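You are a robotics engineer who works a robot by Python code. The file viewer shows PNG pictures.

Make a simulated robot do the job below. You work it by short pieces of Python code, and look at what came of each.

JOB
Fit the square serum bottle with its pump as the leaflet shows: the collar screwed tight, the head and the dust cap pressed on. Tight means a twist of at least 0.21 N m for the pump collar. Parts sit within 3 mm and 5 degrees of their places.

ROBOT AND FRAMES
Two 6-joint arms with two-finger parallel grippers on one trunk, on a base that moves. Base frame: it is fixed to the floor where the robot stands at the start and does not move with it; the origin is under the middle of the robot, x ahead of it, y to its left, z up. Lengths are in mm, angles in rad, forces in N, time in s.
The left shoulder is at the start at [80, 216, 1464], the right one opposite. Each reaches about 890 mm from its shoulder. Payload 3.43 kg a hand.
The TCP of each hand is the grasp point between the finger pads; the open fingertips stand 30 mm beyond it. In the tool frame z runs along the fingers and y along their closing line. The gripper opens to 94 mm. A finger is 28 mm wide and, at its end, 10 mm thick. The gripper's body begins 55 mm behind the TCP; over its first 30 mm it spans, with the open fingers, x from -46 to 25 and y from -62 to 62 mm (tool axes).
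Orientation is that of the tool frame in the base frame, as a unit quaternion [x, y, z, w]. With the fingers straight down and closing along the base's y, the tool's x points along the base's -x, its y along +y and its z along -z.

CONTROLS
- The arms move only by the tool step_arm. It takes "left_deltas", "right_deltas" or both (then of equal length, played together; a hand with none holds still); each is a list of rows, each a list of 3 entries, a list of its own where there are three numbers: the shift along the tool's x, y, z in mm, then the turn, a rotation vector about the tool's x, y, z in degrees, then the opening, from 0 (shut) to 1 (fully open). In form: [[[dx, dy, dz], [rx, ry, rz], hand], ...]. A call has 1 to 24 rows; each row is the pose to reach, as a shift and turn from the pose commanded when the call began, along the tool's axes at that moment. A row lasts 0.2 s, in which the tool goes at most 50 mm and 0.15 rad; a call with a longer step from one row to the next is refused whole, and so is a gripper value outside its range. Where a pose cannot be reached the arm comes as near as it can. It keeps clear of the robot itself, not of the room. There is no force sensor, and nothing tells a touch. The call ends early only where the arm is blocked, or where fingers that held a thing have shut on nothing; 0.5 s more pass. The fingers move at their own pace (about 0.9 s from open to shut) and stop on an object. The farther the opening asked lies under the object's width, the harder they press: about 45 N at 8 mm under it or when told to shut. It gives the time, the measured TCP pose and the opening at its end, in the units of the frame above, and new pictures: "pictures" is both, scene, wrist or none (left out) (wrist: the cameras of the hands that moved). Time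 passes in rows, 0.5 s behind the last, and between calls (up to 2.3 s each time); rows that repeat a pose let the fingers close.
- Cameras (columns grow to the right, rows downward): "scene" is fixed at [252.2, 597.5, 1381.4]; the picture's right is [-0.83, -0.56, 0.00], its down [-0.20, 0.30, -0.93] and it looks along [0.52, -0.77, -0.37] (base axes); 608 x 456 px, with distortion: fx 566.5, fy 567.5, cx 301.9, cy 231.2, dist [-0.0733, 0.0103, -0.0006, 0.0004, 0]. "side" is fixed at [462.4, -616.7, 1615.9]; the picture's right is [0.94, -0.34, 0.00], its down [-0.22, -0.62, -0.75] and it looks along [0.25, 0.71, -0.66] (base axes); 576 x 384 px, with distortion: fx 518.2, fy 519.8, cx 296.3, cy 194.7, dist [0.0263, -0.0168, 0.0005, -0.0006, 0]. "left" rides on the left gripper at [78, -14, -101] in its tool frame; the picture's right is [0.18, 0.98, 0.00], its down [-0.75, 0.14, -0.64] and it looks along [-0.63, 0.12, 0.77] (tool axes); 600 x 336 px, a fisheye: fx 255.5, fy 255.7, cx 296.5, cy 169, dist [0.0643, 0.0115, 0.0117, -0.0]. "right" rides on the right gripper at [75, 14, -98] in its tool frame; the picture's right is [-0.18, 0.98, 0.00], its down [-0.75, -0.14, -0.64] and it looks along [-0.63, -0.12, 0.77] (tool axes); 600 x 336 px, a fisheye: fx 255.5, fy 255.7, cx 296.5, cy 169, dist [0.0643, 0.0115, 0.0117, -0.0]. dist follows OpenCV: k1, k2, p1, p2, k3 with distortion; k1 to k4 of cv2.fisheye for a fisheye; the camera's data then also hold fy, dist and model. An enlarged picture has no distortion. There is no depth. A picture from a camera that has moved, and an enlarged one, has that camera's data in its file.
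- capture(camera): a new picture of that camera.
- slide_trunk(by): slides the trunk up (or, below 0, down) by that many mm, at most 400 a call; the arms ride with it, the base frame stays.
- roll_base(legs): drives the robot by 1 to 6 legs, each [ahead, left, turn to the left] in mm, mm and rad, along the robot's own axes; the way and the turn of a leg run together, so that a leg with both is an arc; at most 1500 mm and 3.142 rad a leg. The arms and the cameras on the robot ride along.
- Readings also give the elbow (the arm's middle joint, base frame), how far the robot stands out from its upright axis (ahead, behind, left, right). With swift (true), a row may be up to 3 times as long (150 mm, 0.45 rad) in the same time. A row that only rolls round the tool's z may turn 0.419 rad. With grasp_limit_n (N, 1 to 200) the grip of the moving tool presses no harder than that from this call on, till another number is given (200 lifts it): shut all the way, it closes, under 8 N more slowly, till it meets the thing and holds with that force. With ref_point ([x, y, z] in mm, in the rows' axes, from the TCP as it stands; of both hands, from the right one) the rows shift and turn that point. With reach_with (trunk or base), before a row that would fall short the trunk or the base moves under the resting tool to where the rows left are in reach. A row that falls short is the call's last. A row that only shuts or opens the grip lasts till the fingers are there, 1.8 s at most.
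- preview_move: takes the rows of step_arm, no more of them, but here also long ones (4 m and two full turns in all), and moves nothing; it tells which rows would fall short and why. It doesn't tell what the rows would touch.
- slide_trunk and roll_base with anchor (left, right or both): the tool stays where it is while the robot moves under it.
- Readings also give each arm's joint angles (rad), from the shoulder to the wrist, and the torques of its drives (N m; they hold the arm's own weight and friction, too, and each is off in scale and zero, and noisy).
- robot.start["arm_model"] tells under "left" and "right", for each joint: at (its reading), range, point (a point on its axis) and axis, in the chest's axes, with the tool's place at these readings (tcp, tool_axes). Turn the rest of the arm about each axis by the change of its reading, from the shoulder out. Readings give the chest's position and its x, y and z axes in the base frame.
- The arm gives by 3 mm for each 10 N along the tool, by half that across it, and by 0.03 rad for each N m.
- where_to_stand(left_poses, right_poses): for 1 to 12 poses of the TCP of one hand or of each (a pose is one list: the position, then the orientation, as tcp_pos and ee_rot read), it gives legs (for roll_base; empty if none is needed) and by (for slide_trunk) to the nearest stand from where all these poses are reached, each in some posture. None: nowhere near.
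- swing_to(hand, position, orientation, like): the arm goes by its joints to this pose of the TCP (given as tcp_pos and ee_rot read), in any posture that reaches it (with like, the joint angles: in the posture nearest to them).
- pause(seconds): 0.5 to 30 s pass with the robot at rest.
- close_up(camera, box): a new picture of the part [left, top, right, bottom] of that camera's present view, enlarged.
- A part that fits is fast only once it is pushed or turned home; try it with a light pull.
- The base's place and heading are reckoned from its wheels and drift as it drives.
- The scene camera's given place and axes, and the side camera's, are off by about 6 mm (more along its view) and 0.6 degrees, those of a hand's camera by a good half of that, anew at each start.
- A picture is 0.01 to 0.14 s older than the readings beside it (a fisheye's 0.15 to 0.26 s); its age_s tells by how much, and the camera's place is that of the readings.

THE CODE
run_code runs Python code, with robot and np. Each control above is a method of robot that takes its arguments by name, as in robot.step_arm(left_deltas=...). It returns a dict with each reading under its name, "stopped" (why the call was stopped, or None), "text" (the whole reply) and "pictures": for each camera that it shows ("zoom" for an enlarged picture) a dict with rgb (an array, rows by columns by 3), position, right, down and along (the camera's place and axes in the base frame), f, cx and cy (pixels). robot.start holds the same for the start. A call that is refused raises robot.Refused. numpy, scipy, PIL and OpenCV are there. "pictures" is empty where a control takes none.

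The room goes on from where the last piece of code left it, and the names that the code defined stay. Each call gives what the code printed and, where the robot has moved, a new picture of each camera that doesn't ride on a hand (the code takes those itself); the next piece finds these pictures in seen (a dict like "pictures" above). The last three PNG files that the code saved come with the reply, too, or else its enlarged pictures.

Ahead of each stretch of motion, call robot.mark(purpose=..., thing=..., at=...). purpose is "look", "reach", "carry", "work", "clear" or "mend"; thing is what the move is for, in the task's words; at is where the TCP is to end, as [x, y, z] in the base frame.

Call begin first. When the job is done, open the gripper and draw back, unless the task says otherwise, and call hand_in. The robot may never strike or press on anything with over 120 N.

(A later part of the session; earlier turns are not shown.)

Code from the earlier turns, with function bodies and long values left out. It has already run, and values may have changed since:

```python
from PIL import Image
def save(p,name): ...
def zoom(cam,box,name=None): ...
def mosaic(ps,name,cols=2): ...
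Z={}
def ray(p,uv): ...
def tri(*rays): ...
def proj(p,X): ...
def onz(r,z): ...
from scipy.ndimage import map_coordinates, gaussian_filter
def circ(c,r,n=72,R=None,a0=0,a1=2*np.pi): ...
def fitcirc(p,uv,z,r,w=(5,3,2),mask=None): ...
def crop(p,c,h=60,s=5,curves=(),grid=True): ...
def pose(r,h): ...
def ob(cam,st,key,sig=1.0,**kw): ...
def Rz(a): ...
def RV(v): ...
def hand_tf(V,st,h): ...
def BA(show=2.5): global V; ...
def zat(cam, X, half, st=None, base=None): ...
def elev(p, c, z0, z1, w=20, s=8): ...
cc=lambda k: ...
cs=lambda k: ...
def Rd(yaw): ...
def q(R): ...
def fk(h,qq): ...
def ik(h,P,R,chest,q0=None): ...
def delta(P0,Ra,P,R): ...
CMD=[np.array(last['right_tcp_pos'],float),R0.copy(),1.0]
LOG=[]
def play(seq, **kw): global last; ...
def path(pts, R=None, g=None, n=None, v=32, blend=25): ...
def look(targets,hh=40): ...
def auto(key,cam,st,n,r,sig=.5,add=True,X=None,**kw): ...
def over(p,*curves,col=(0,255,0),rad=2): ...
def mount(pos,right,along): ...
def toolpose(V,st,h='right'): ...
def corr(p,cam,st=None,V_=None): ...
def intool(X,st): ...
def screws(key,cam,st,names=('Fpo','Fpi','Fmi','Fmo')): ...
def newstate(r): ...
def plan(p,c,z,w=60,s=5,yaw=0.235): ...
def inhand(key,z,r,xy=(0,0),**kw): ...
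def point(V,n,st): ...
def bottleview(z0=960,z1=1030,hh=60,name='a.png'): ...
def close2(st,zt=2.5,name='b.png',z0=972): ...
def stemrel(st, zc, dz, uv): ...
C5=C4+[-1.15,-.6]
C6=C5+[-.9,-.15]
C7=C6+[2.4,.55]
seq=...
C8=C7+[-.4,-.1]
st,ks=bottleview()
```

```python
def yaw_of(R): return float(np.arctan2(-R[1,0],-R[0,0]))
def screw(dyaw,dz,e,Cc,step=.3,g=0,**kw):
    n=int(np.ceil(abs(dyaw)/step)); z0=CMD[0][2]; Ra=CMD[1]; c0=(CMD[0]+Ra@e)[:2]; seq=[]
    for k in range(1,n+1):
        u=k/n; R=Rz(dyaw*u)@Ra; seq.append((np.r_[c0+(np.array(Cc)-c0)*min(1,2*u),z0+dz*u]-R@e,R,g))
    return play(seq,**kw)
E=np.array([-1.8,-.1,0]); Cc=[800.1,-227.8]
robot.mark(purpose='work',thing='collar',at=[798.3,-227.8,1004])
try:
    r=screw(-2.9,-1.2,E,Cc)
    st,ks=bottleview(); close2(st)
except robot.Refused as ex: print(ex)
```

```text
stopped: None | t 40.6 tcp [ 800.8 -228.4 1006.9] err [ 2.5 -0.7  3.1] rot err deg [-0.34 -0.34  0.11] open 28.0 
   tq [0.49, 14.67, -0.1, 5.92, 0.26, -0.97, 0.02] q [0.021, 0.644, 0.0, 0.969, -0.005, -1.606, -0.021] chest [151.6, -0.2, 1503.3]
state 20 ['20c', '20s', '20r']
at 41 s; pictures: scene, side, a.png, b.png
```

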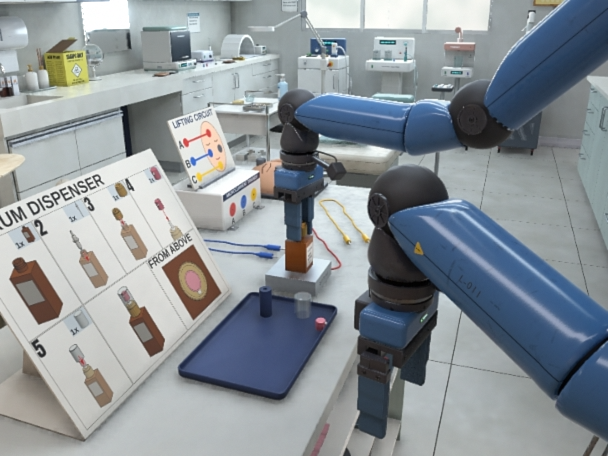

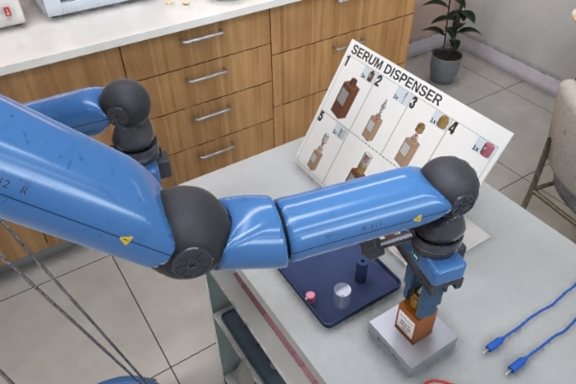

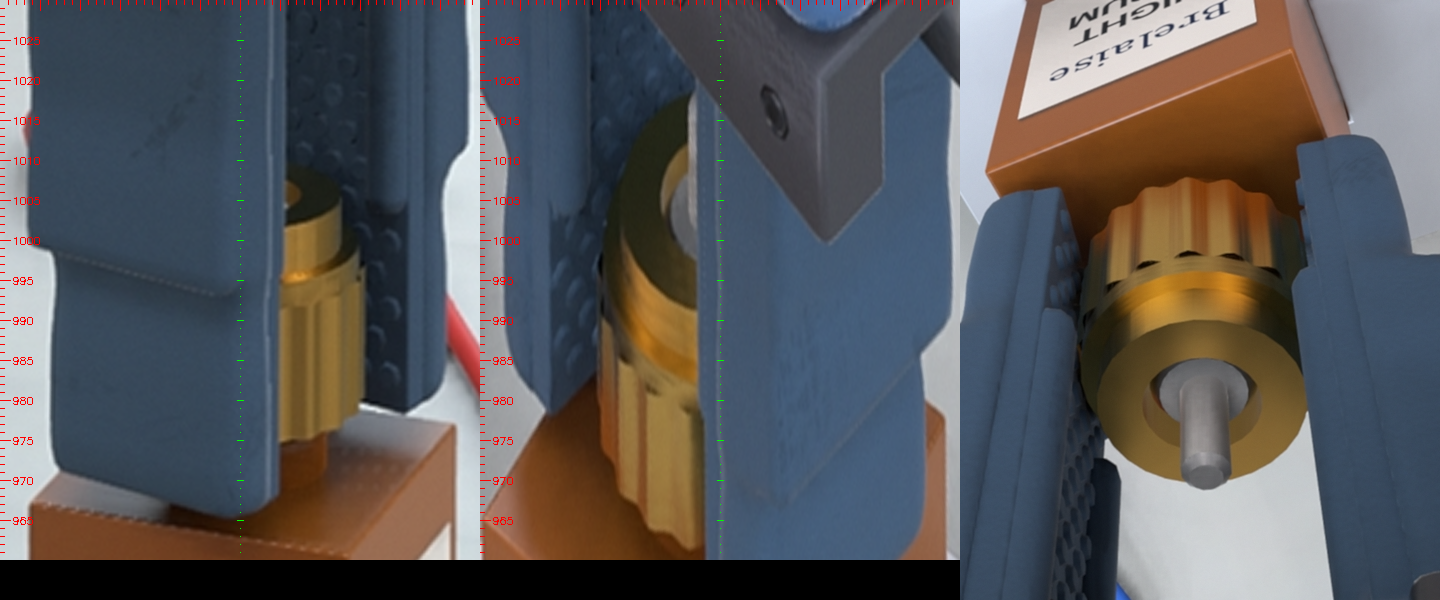

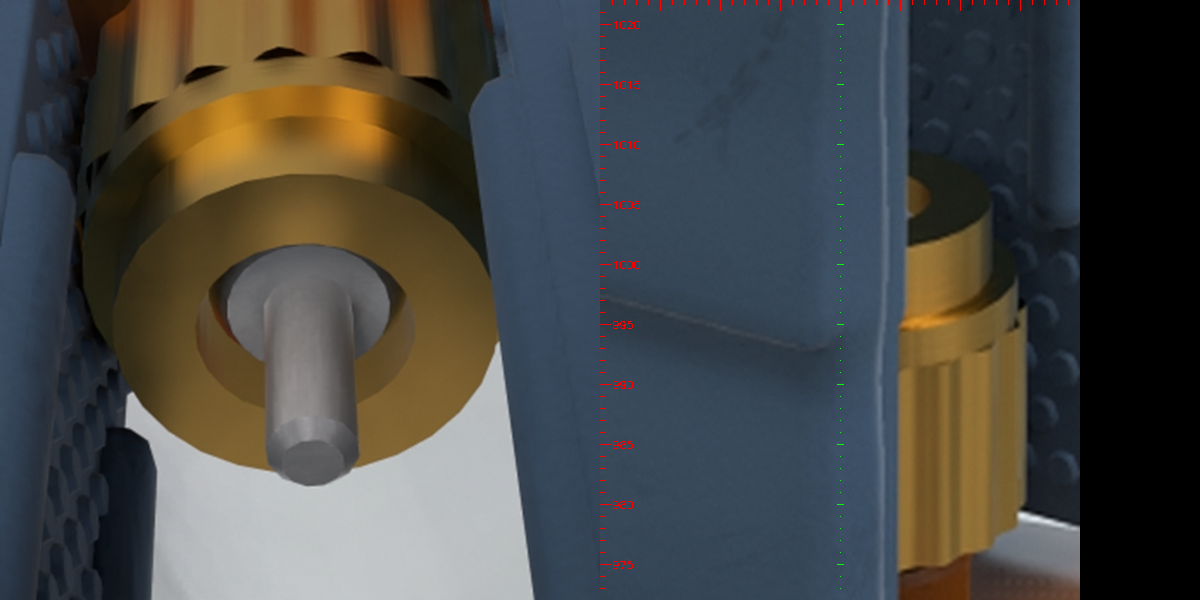

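```python
def fkr(r):
    P,R=fk('right',r['right_joint angles']); A=np.array(r['chest axes']).T; return np.array(r['chest position'])+A@P
for c,R,r in LOG[7:]: print(r['t'],'cmd',c,'read',np.array(r['right_tcp_pos']),'fk',fkr(r))
def edges(p,P,ww):
    im=p.setdefault('_g',gaussian_filter(p['rgb'].astype(float),(0.8,0.8,0)))
    T=np.roll(P,-1,0)-np.roll(P,1,0); Nn=np.stack([T[:,1],-T[:,0]],1); Nn/=np.linalg.norm(Nn,axis=1)[:,None]
    s=np.arange(-ww,ww+.01,.2); Q=P[:,None]+s[None,:,None]*Nn[:,None]
    Vv=np.stack([map_coordinates(im[...,k],[Q[...,1],Q[...,0]],order=1,mode='nearest') for k in range(3)],-1)
    G=gaussian_filter(np.linalg.norm(np.gradient(Vv,axis=1),axis=-1),(0,3)); j=G.argmax(1)
    return Q[np.arange(len(P)),j],Nn,(j>0)&(j<len(s)-1)
ims=[]
for s_,c in [(19,[800.4,-228.2,1006.8]),(20,[799.9,-228.5,1005.6])]:
    for k,cam in [(f'{s_}cc','scene'),(f'{s_}s','side')]:
        pc=corr(Z[k],cam); c=np.array(c)
        h=100 if cam=='scene' else 70
        ims.append(crop(pc,proj(pc,c-[0,0,4]),h,300/h,[proj(pc,circ(c,11.8)),proj(pc,circ(c,6.6,36)),proj(pc,circ(c-[0,0,6],14))],grid=False))
mosaic(ims,'a.png')
```

```text
22.6 cmd [703.83 -19.18 916.5 ] read [703.9 -18.4 916.3] fk [703.48 -19.59 917.16]
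25.8 cmd [ 800.  -227.5 1058. ] read [ 799.9 -228.  1058. ] fk [ 799.72 -228.06 1058.29]
27.7 cmd [ 801.6 -227.8 1010.5] read [ 801.8 -228.8 1018.6] fk [ 802.45 -227.22 1018.78]
28.6 cmd [ 802.1 -226.2 1020.3] read [ 800.9 -226.3 1021.6] fk [ 800.66 -225.82 1022.86]
29.9 cmd [ 801.6 -227.3 1015.5] read [ 801.  -226.3 1015.1] fk [ 801.1  -225.48 1015.07]
31.1 cmd [ 801.8 -227.9 1005. ] read [ 801.8 -226.2 1014.9] fk [ 802.44 -226.76 1015.67]
32.4 cmd [ 801.8 -227.9 1015.5] read [ 802.6 -227.6 1015.2] fk [ 802.4  -227.39 1015.18]
33.9 cmd [ 800.65 -228.5  1015.2 ] read [ 803.4 -228.  1015.1] fk [ 802.41 -228.48 1015.16]
35.4 cmd [ 799.75 -228.65 1010.5 ] read [ 801.4 -229.  1015.4] fk [ 801.5  -227.72 1015.69]
37.0 cmd [ 802.15 -228.1  1012.5 ] read [ 803.6 -227.9 1011.8] fk [ 802.82 -227.37 1012.21]
38.2 cmd [ 801.75 -228.2  1005.  ] read [ 802.4 -227.1 1008.6] fk [ 801.85 -228.49 1009.29]
40.6 cmd [ 798.3 -227.7 1003.8] read [ 800.8 -228.4 1006.9] fk [ 798.85 -228.36 1007.47]
at 41 s; pictures: a.png
```

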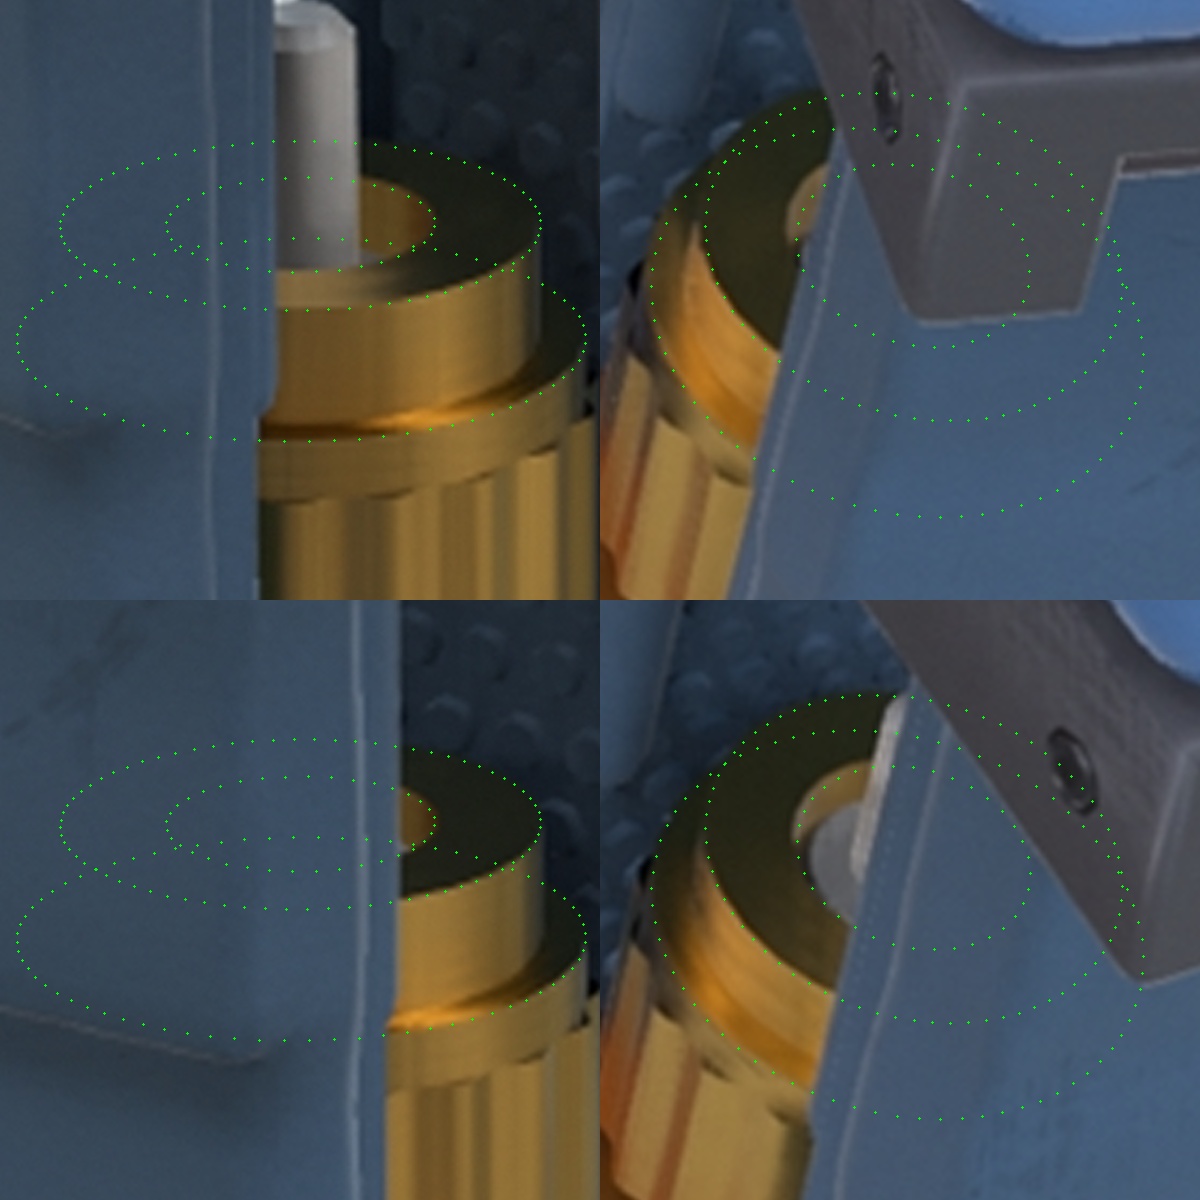

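```python
E=np.array([-1.0,-.1,0]); Cc=[800.8,-227.9]
robot.mark(purpose='work',thing='collar',at=[801.8,-227.7,1003])
r=screw(-2.94,-0.6,E,Cc,step=.33)
st,ks=bottleview(); close2(st,z0=968); print(fkr(r))
```

```text
stopped: None | t 42.7 tcp [ 802.9 -228.  1006. ] err [ 1.1 -0.2  2.8] rot err deg [-0.1  -0.13  0.27] open 28.0 
   tq [-0.13, 17.79, -0.29, 7.06, 0.21, -0.15, 0.02] q [0.023, 0.656, 0.0, 0.941, -0.002, -1.595, 2.913] chest [151.6, 0.0, 1503.3]
state 21 ['21c', '21s', '21r']
[ 800.49 -228.68 1005.37]
at 43 s; pictures: scene, side, a.png, b.png
```

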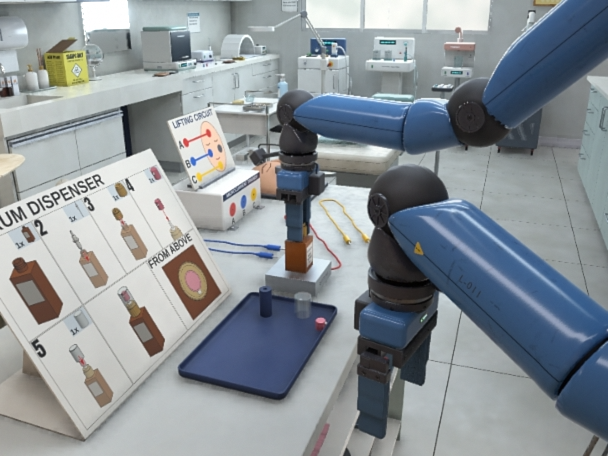

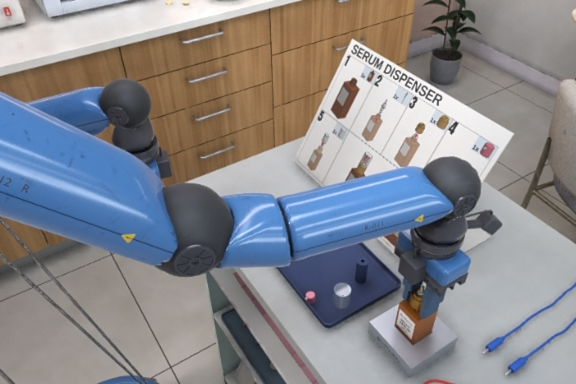

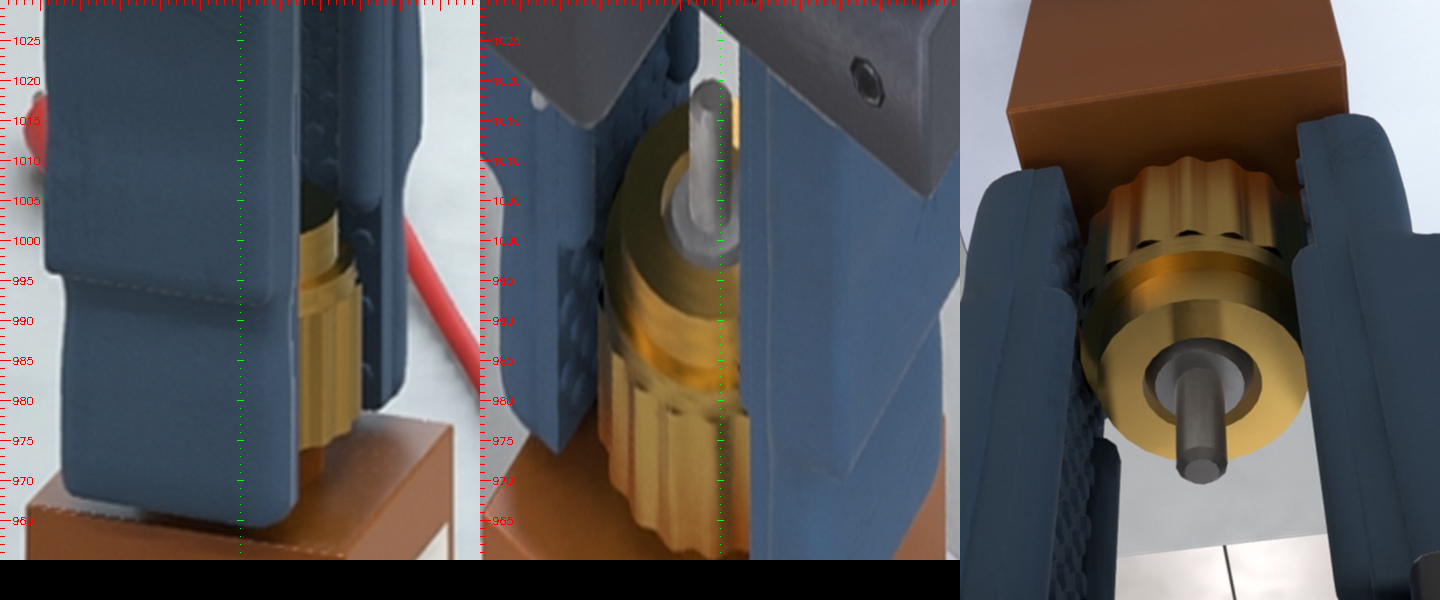

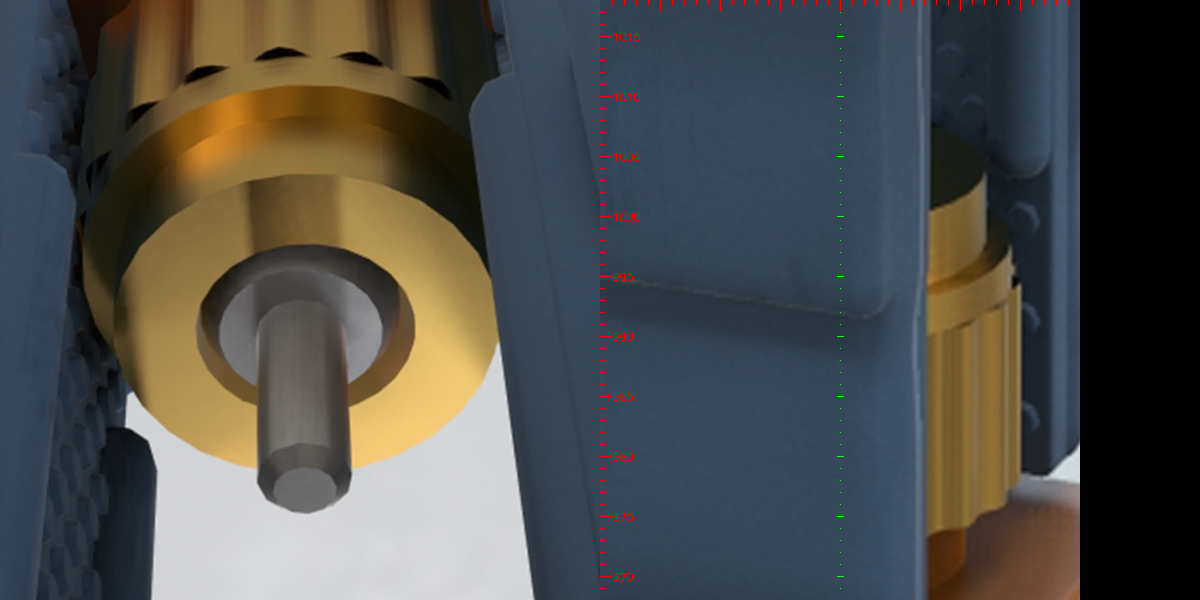

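```python
Cc=np.array([800.6,-228.0])
def rewind(yaw1,z_rel,z1,force=20):
    y0=yaw_of(CMD[1]); P0=np.r_[CMD[0][:2],z_rel]; seq=[(P0,CMD[1],0),(P0,CMD[1],.42)]
    n=int(np.ceil((yaw1-y0)/.4))
    for k in range(1,n+1):
        u=k/n; seq.append((P0+(np.r_[Cc,z1]-P0)*u,Rd(y0+(yaw1-y0)*u),.42))
    seq.append((seq[-1][0],seq[-1][1],0))
    return play(seq,grasp_limit_n=force)
robot.mark(purpose='reach',thing='collar',at=[*Cc,1009.5])
r=rewind(2.9,1005.8,1009.5)
st,ks=bottleview(); close2(st,zt=6,z0=968); A=Image.open('b.png').copy()
robot.mark(purpose='work',thing='collar',at=[*Cc,1006])
r=screw(-5.84,-3.3,np.zeros(3),Cc,step=.35)
st,ks=bottleview(); close2(st,zt=6,z0=968,name='c.png'); print(fkr(r))
```

```text
stopped: None | t 48.9 tcp [ 799.4 -228.8 1010.6] err [-1.2 -0.8  1.1] rot err deg [-0.1   0.13  0.06] open 28.3 
   tq [0.88, 20.91, -0.38, 9.37, 0.14, 0.07, -0.05] q [0.023, 0.651, 0.0, 0.969, -0.002, -1.623, -2.922] chest [152.1, -0.2, 1503.3]
state 22 ['22c', '22s', '22r']
stopped: None | t 52.7 tcp [ 800.3 -229.1 1006.3] err [-0.3 -1.1  0.1] rot err deg [ 0.23  0.02 -0.07] open 28.2 
   tq [0.6, 20.99, -0.1, 9.1, 0.11, -0.1, -0.06] q [0.024, 0.651, 0.0, 0.96, 0.003, -1.611, 2.916] chest [152.4, 0.1, 1503.0]
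state 23 ['23c', '23s', '23r']
[ 799.59 -228.13 1007.85]
at 53 s; pictures: scene, side, b.png, a.png, c.png
```

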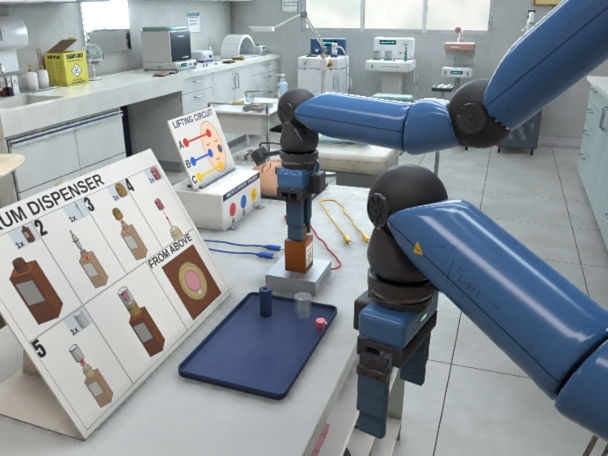

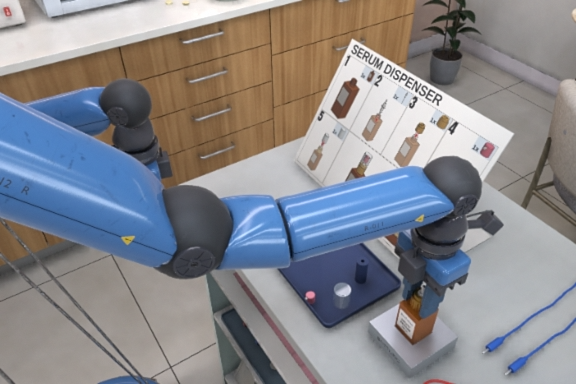

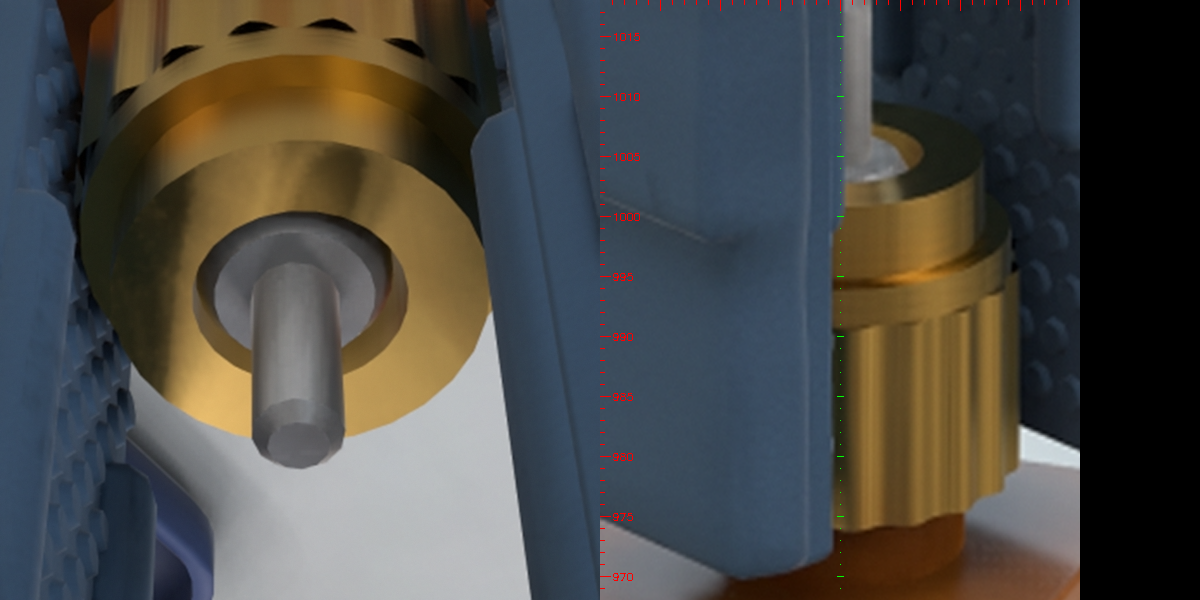

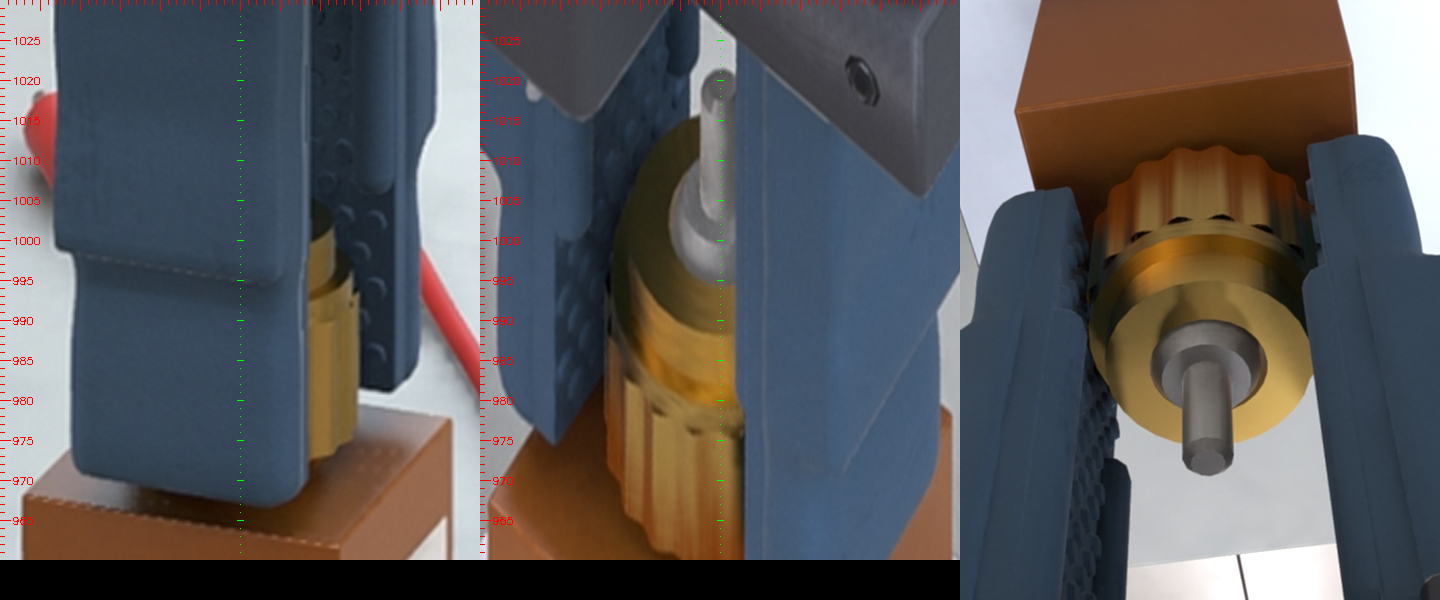

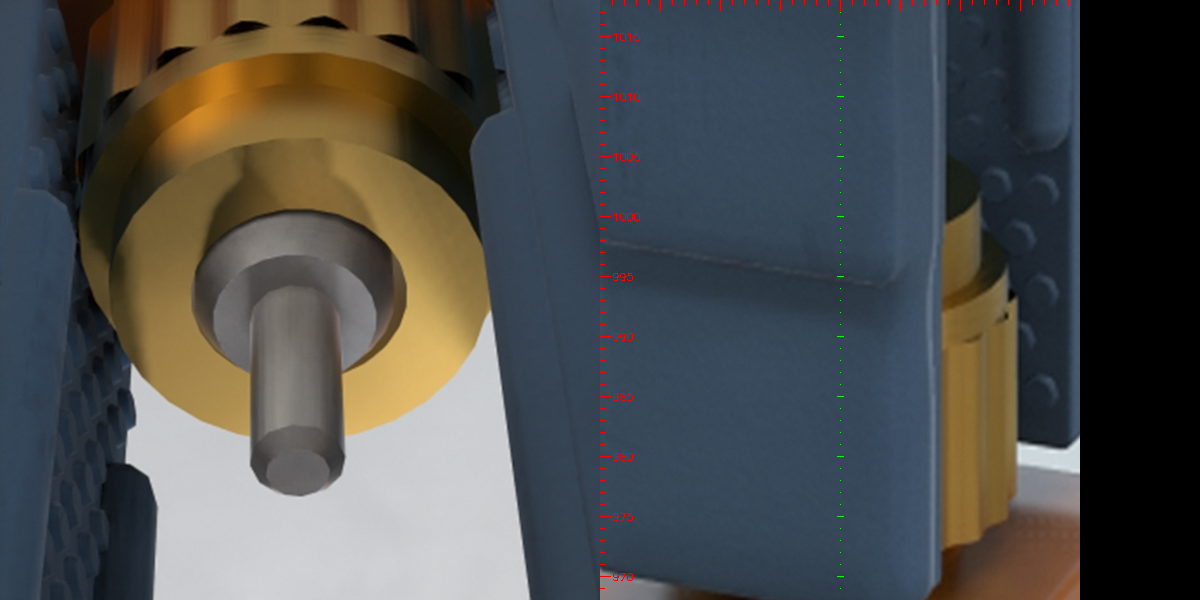

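```python
robot.mark(purpose='reach',thing='collar',at=[*Cc,1007.5])
r=rewind(2.9,CMD[0][2],1007.5)
robot.mark(purpose='work',thing='collar',at=[*Cc,1005])
for d in (1.6,.8,.8,.8,.8):
    r=screw(-d,-d*.5,np.zeros(3),Cc,step=.28)
    if abs(r['right_joint torques'][6]+.04)>.13 or r['stopped']: break
st,ks=bottleview(); close2(st,zt=6,z0=968); print(yaw_of(CMD[1]))
```

```text
stopped: None | t 58.3 tcp [ 801.  -229.3 1009.8] err [ 0.4 -1.3  2.3] rot err deg [0.   0.   0.17] open 28.5 
   tq [0.24, 21.48, -0.17, 8.84, 0.0, -0.1, 0.0] q [0.023, 0.651, 0.0, 0.965, 0.0, -1.616, -2.923] chest [152.0, 0.1, 1503.0]
stopped: None | t 60.0 tcp [ 798.8 -227.  1007.9] err [-1.8  1.   1.2] rot err deg [-0.11 -0.23 -0.17] open 28.5 
   tq [0.37, 18.72, -0.24, 7.41, 0.02, -0.6, 0.01] q [0.021, 0.648, 0.0, 0.969, -0.003, -1.611, -1.316] chest [151.6, -0.2, 1503.5]
stopped: None | t 60.9 tcp [ 800.7 -227.1 1007.7] err [0.1 0.9 1.4] rot err deg [-0.08 -0.14  0.2 ] open 28.4 
   tq [0.8, 19.32, -0.17, 7.46, -0.11, -0.28, -0.02] q [0.024, 0.649, 0.0, 0.965, 0.0, -1.611, -0.525] chest [151.8, 0.1, 1503.5]
stopped: None | t 62.5 tcp [ 801.2 -227.4 1007.3] err [0.6 0.6 1.4] rot err deg [ 0.34 -0.05  0.17] open 28.3 
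   tq [0.56, 18.77, -0.06, 7.61, 0.08, -0.01, -0.05] q [0.024, 0.653, 0.0, 0.955, 0.005, -1.607, 0.272] chest [151.3, -0.1, 1503.6]
stopped: None | t 63.5 tcp [ 799.5 -228.5 1008.6] err [-1.1 -0.5  3.1] rot err deg [ 0.02 -0.41 -0.16] open 28.2 
   tq [0.18, 17.07, -0.13, 7.38, 0.2, -0.4, -0.02] q [0.023, 0.648, 0.0, 0.965, 0.002, -1.606, 1.08] chest [151.6, -0.3, 1503.5]
stopped: None | t 65.1 tcp [ 800.5 -228.2 1005.4] err [-0.1 -0.2  0.3] rot err deg [ 0.23 -0.12 -0.52] open 28.3 
   tq [0.99, 17.79, -0.16, 6.77, 0.11, -0.28, 0.01] q [0.024, 0.653, 0.0, 0.953, 0.003, -1.6, 1.883] chest [151.5, -0.0, 1503.5]
state 24 ['24c', '24s', '24r']
-1.9000000000000001
at 65 s; pictures: scene, side, a.png, b.png
```

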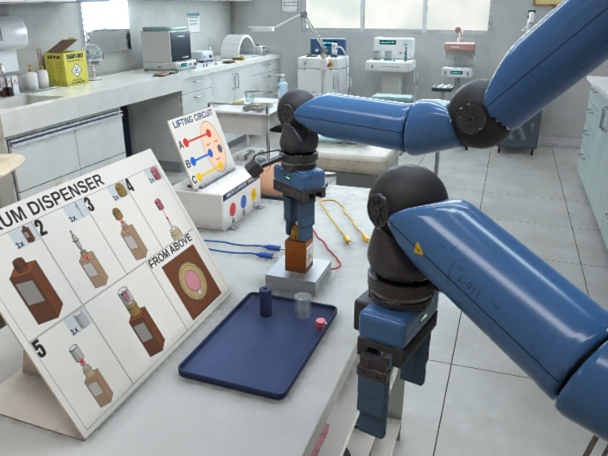

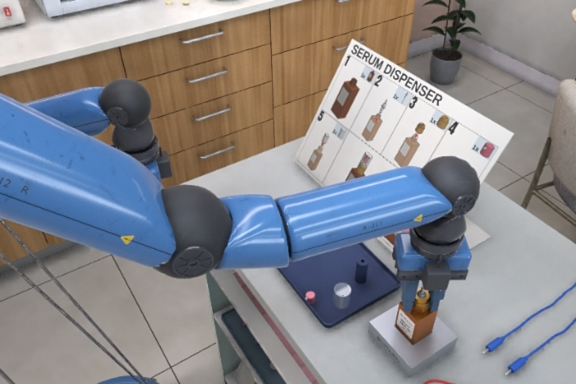

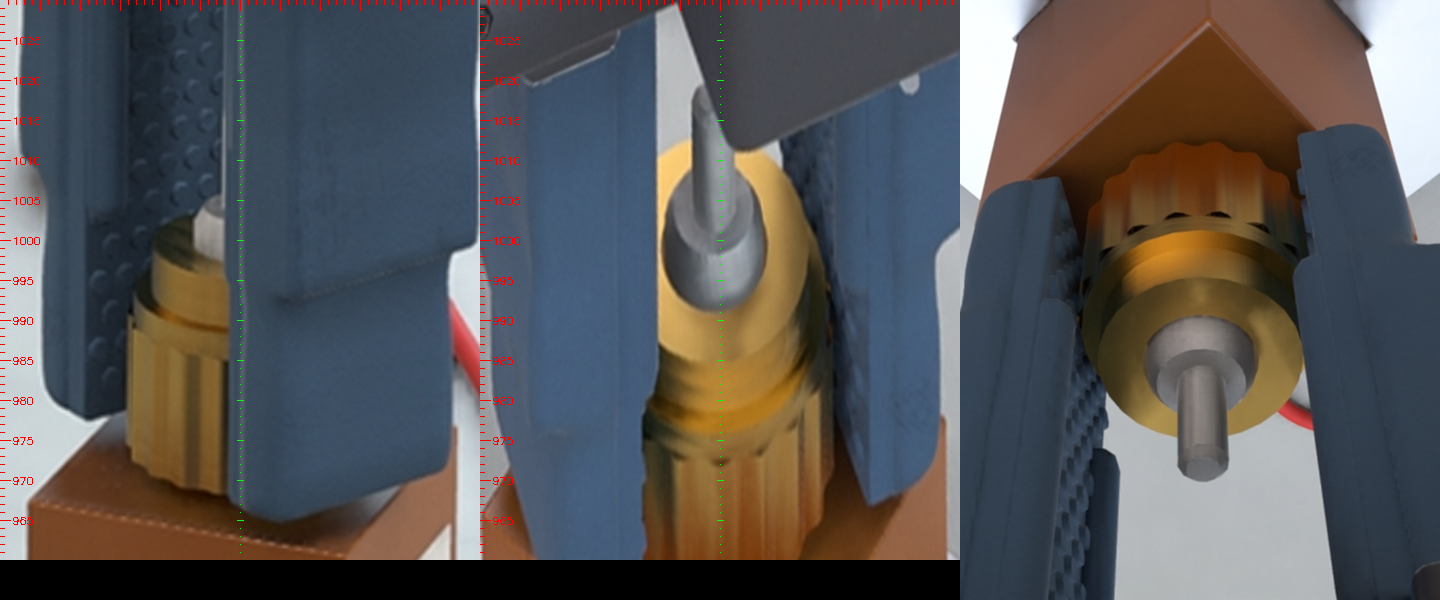

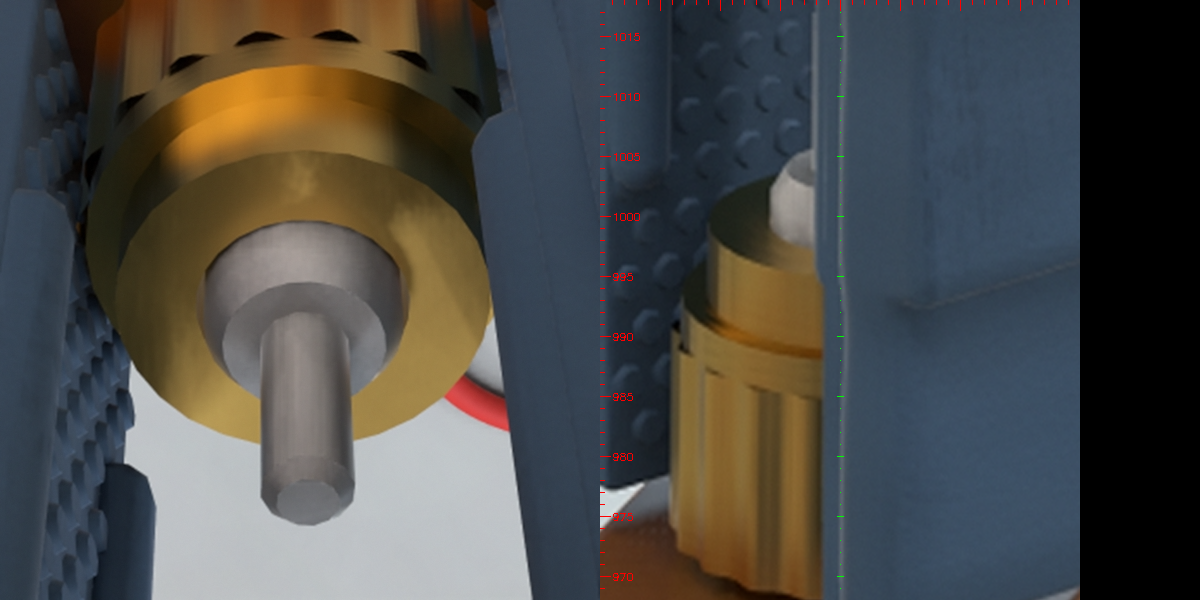

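```python
robot.mark(purpose='work',thing='collar',at=[*Cc,1005])
for d in (.53,.53):
    r=screw(-d,-.1,np.zeros(3),Cc,step=.2)
    if abs(r['right_joint torques'][6]+.04)>.15 or r['stopped']: break
st,ks=bottleview(); close2(st,zt=6,z0=968); print(yaw_of(CMD[1]))
```

```text
stopped: None | t 66.2 tcp [ 801.5 -227.8 1005.6] err [0.9 0.2 0.6] rot err deg [-0.07 -0.15 -0.06] open 28.4 
   tq [-0.53, 18.58, -0.28, 7.52, 0.42, -0.2, 0.05] q [0.023, 0.653, 0.0, 0.949, 0.0, -1.599, 2.409] chest [151.7, -0.3, 1503.5]
stopped: None | t 67.2 tcp [ 800.1 -228.2 1005.1] err [-0.5 -0.2  0.2] rot err deg [ 0.01 -0.11 -0.08] open 28.4 
   tq [-0.66, 20.9, -0.34, 8.22, 0.49, -0.15, 0.04] q [0.023, 0.648, 0.0, 0.958, 0.0, -1.604, 2.939] chest [152.0, 0.6, 1503.6]
state 25 ['25c', '25s', '25r']
-2.96
at 67 s; pictures: scene, side, a.png, b.png
```

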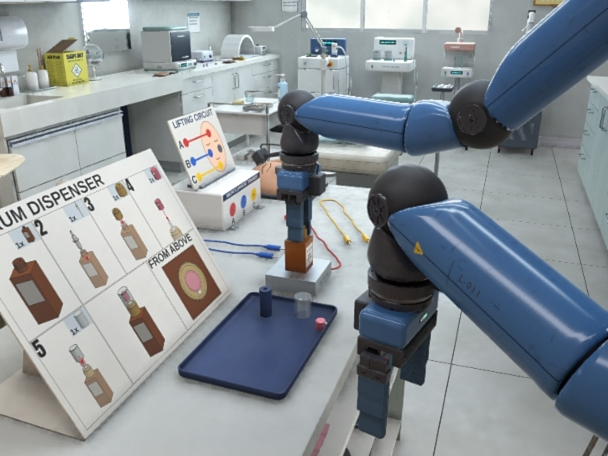

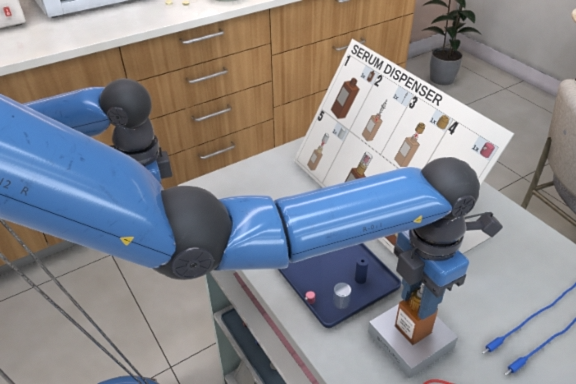

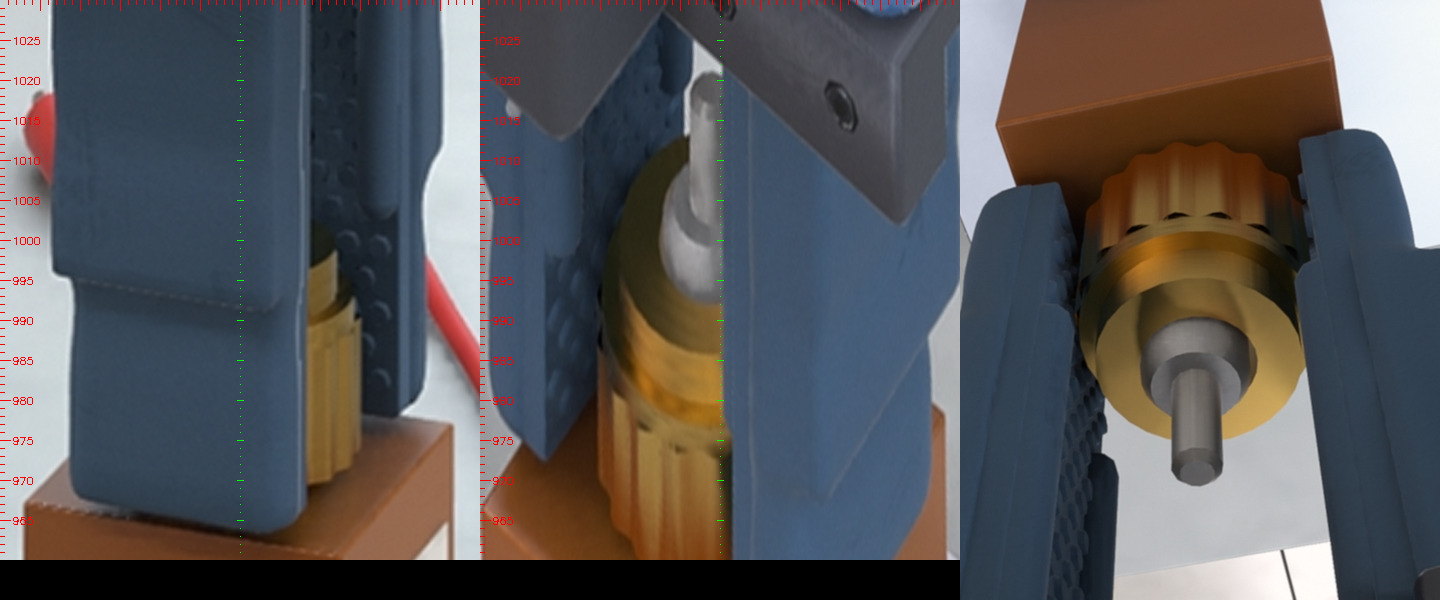

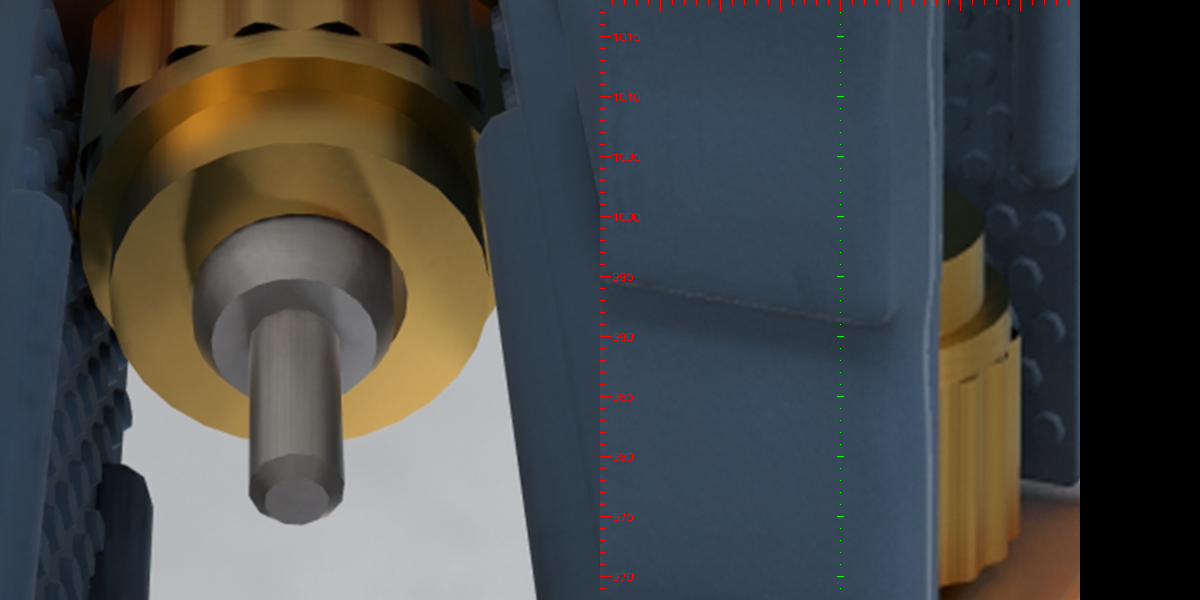

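```python
def diffim(a,b): return np.abs(a['rgb'].astype(int)-b['rgb']).clip(0,85).astype(np.uint8)*3
a=zoom('side',[365,280,465,375]); b=zoom('scene',[250,220,351,296])
mosaic([a,diffim(a,Z['s_bot']),b,diffim(b,Z['c_bot'])],'a.png')
for k,s_,u1,u2 in [('21r',21,(107,110),(443,62)),('23r',23,(116,110),(453,63)),('25r',25,(97,126),(431,55))]:
    pc=corr(Z[k],'right',s_); d=onz(ray(pc,u1),971.8)-onz(ray(pc,u2),971.8); print(k,np.degrees(np.arctan2(d[1],d[0]))-90,np.linalg.norm(d))
```

```text
21r 9.423014953532217 41.46546342588281
23r 8.94890775318531 41.29529057598909
25r 12.016730466176881 41.38525727375899
at 67 s; pictures: a.png
```

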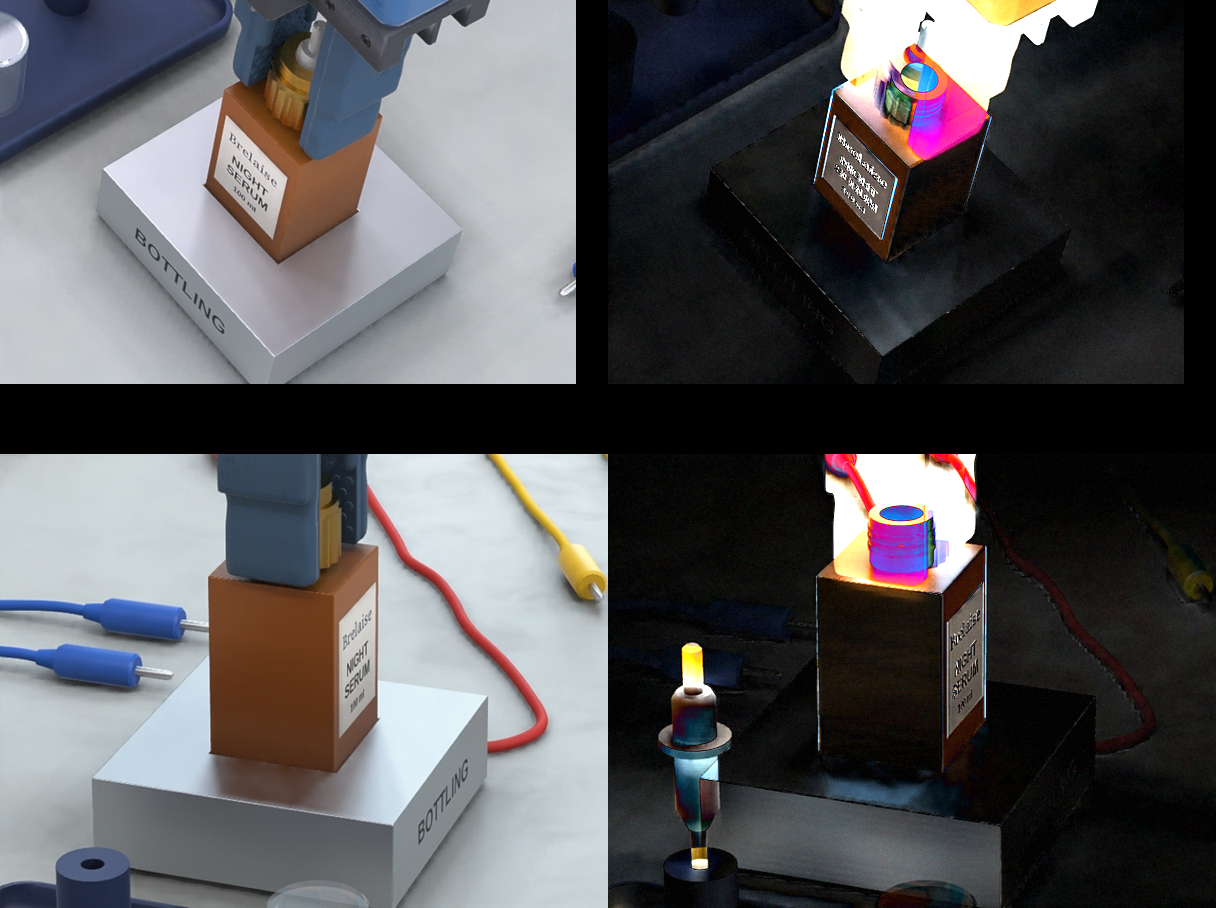

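```python
Cc=np.array([800.7,-228.3])
robot.mark(purpose='reach',thing='collar',at=[*Cc,1006])
r=rewind(0.58,CMD[0][2],1006)
st,ks=bottleview(); close2(st,zt=6,z0=968); IM=[Z[f'{st}rr']['rgb'][::2,::2]]
robot.mark(purpose='work',thing='collar',at=[*Cc,1005])
for d in (.6,)*5:
    r=screw(-d,-d*.35,np.zeros(3),Cc,step=.2)
    st,ks=bottleview(); close2(st,zt=6,z0=968); IM.append(Z[f'{st}rr']['rgb'][::2,::2])
    if abs(r['right_joint torques'][6]+.04)>.14 or r['stopped']: break
mosaic(IM,'c.png',3); print(yaw_of(CMD[1]))
```

```text
stopped: None | t 71.1 tcp [ 801.5 -227.7 1005.9] err [ 0.8  0.6 -0.1] rot err deg [0.22 0.07 0.12] open 28.2 
   tq [0.27, 19.83, -0.2, 8.71, 0.13, 0.08, -0.07] q [0.024, 0.656, 0.0, 0.946, 0.003, -1.602, -0.606] chest [153.0, -0.4, 1503.5]
state 26 ['26c', '26s', '26r']
stopped: None | t 72.1 tcp [ 801.1 -227.5 1005.5] err [ 0.4   0.8  -0.29] rot err deg [-0.12 -0.11  0.57] open 28.3 
   tq [-0.6, 21.18, -0.27, 8.63, 0.6, -0.04, 0.23] q [0.021, 0.654, 0.0, 0.949, -0.003, -1.602, -0.009] chest [153.1, -0.9, 1503.5]
state 27 ['27c', '27s', '27r']
-0.01999999999999987
at 72 s; pictures: scene, side, a.png, b.png, c.png
```

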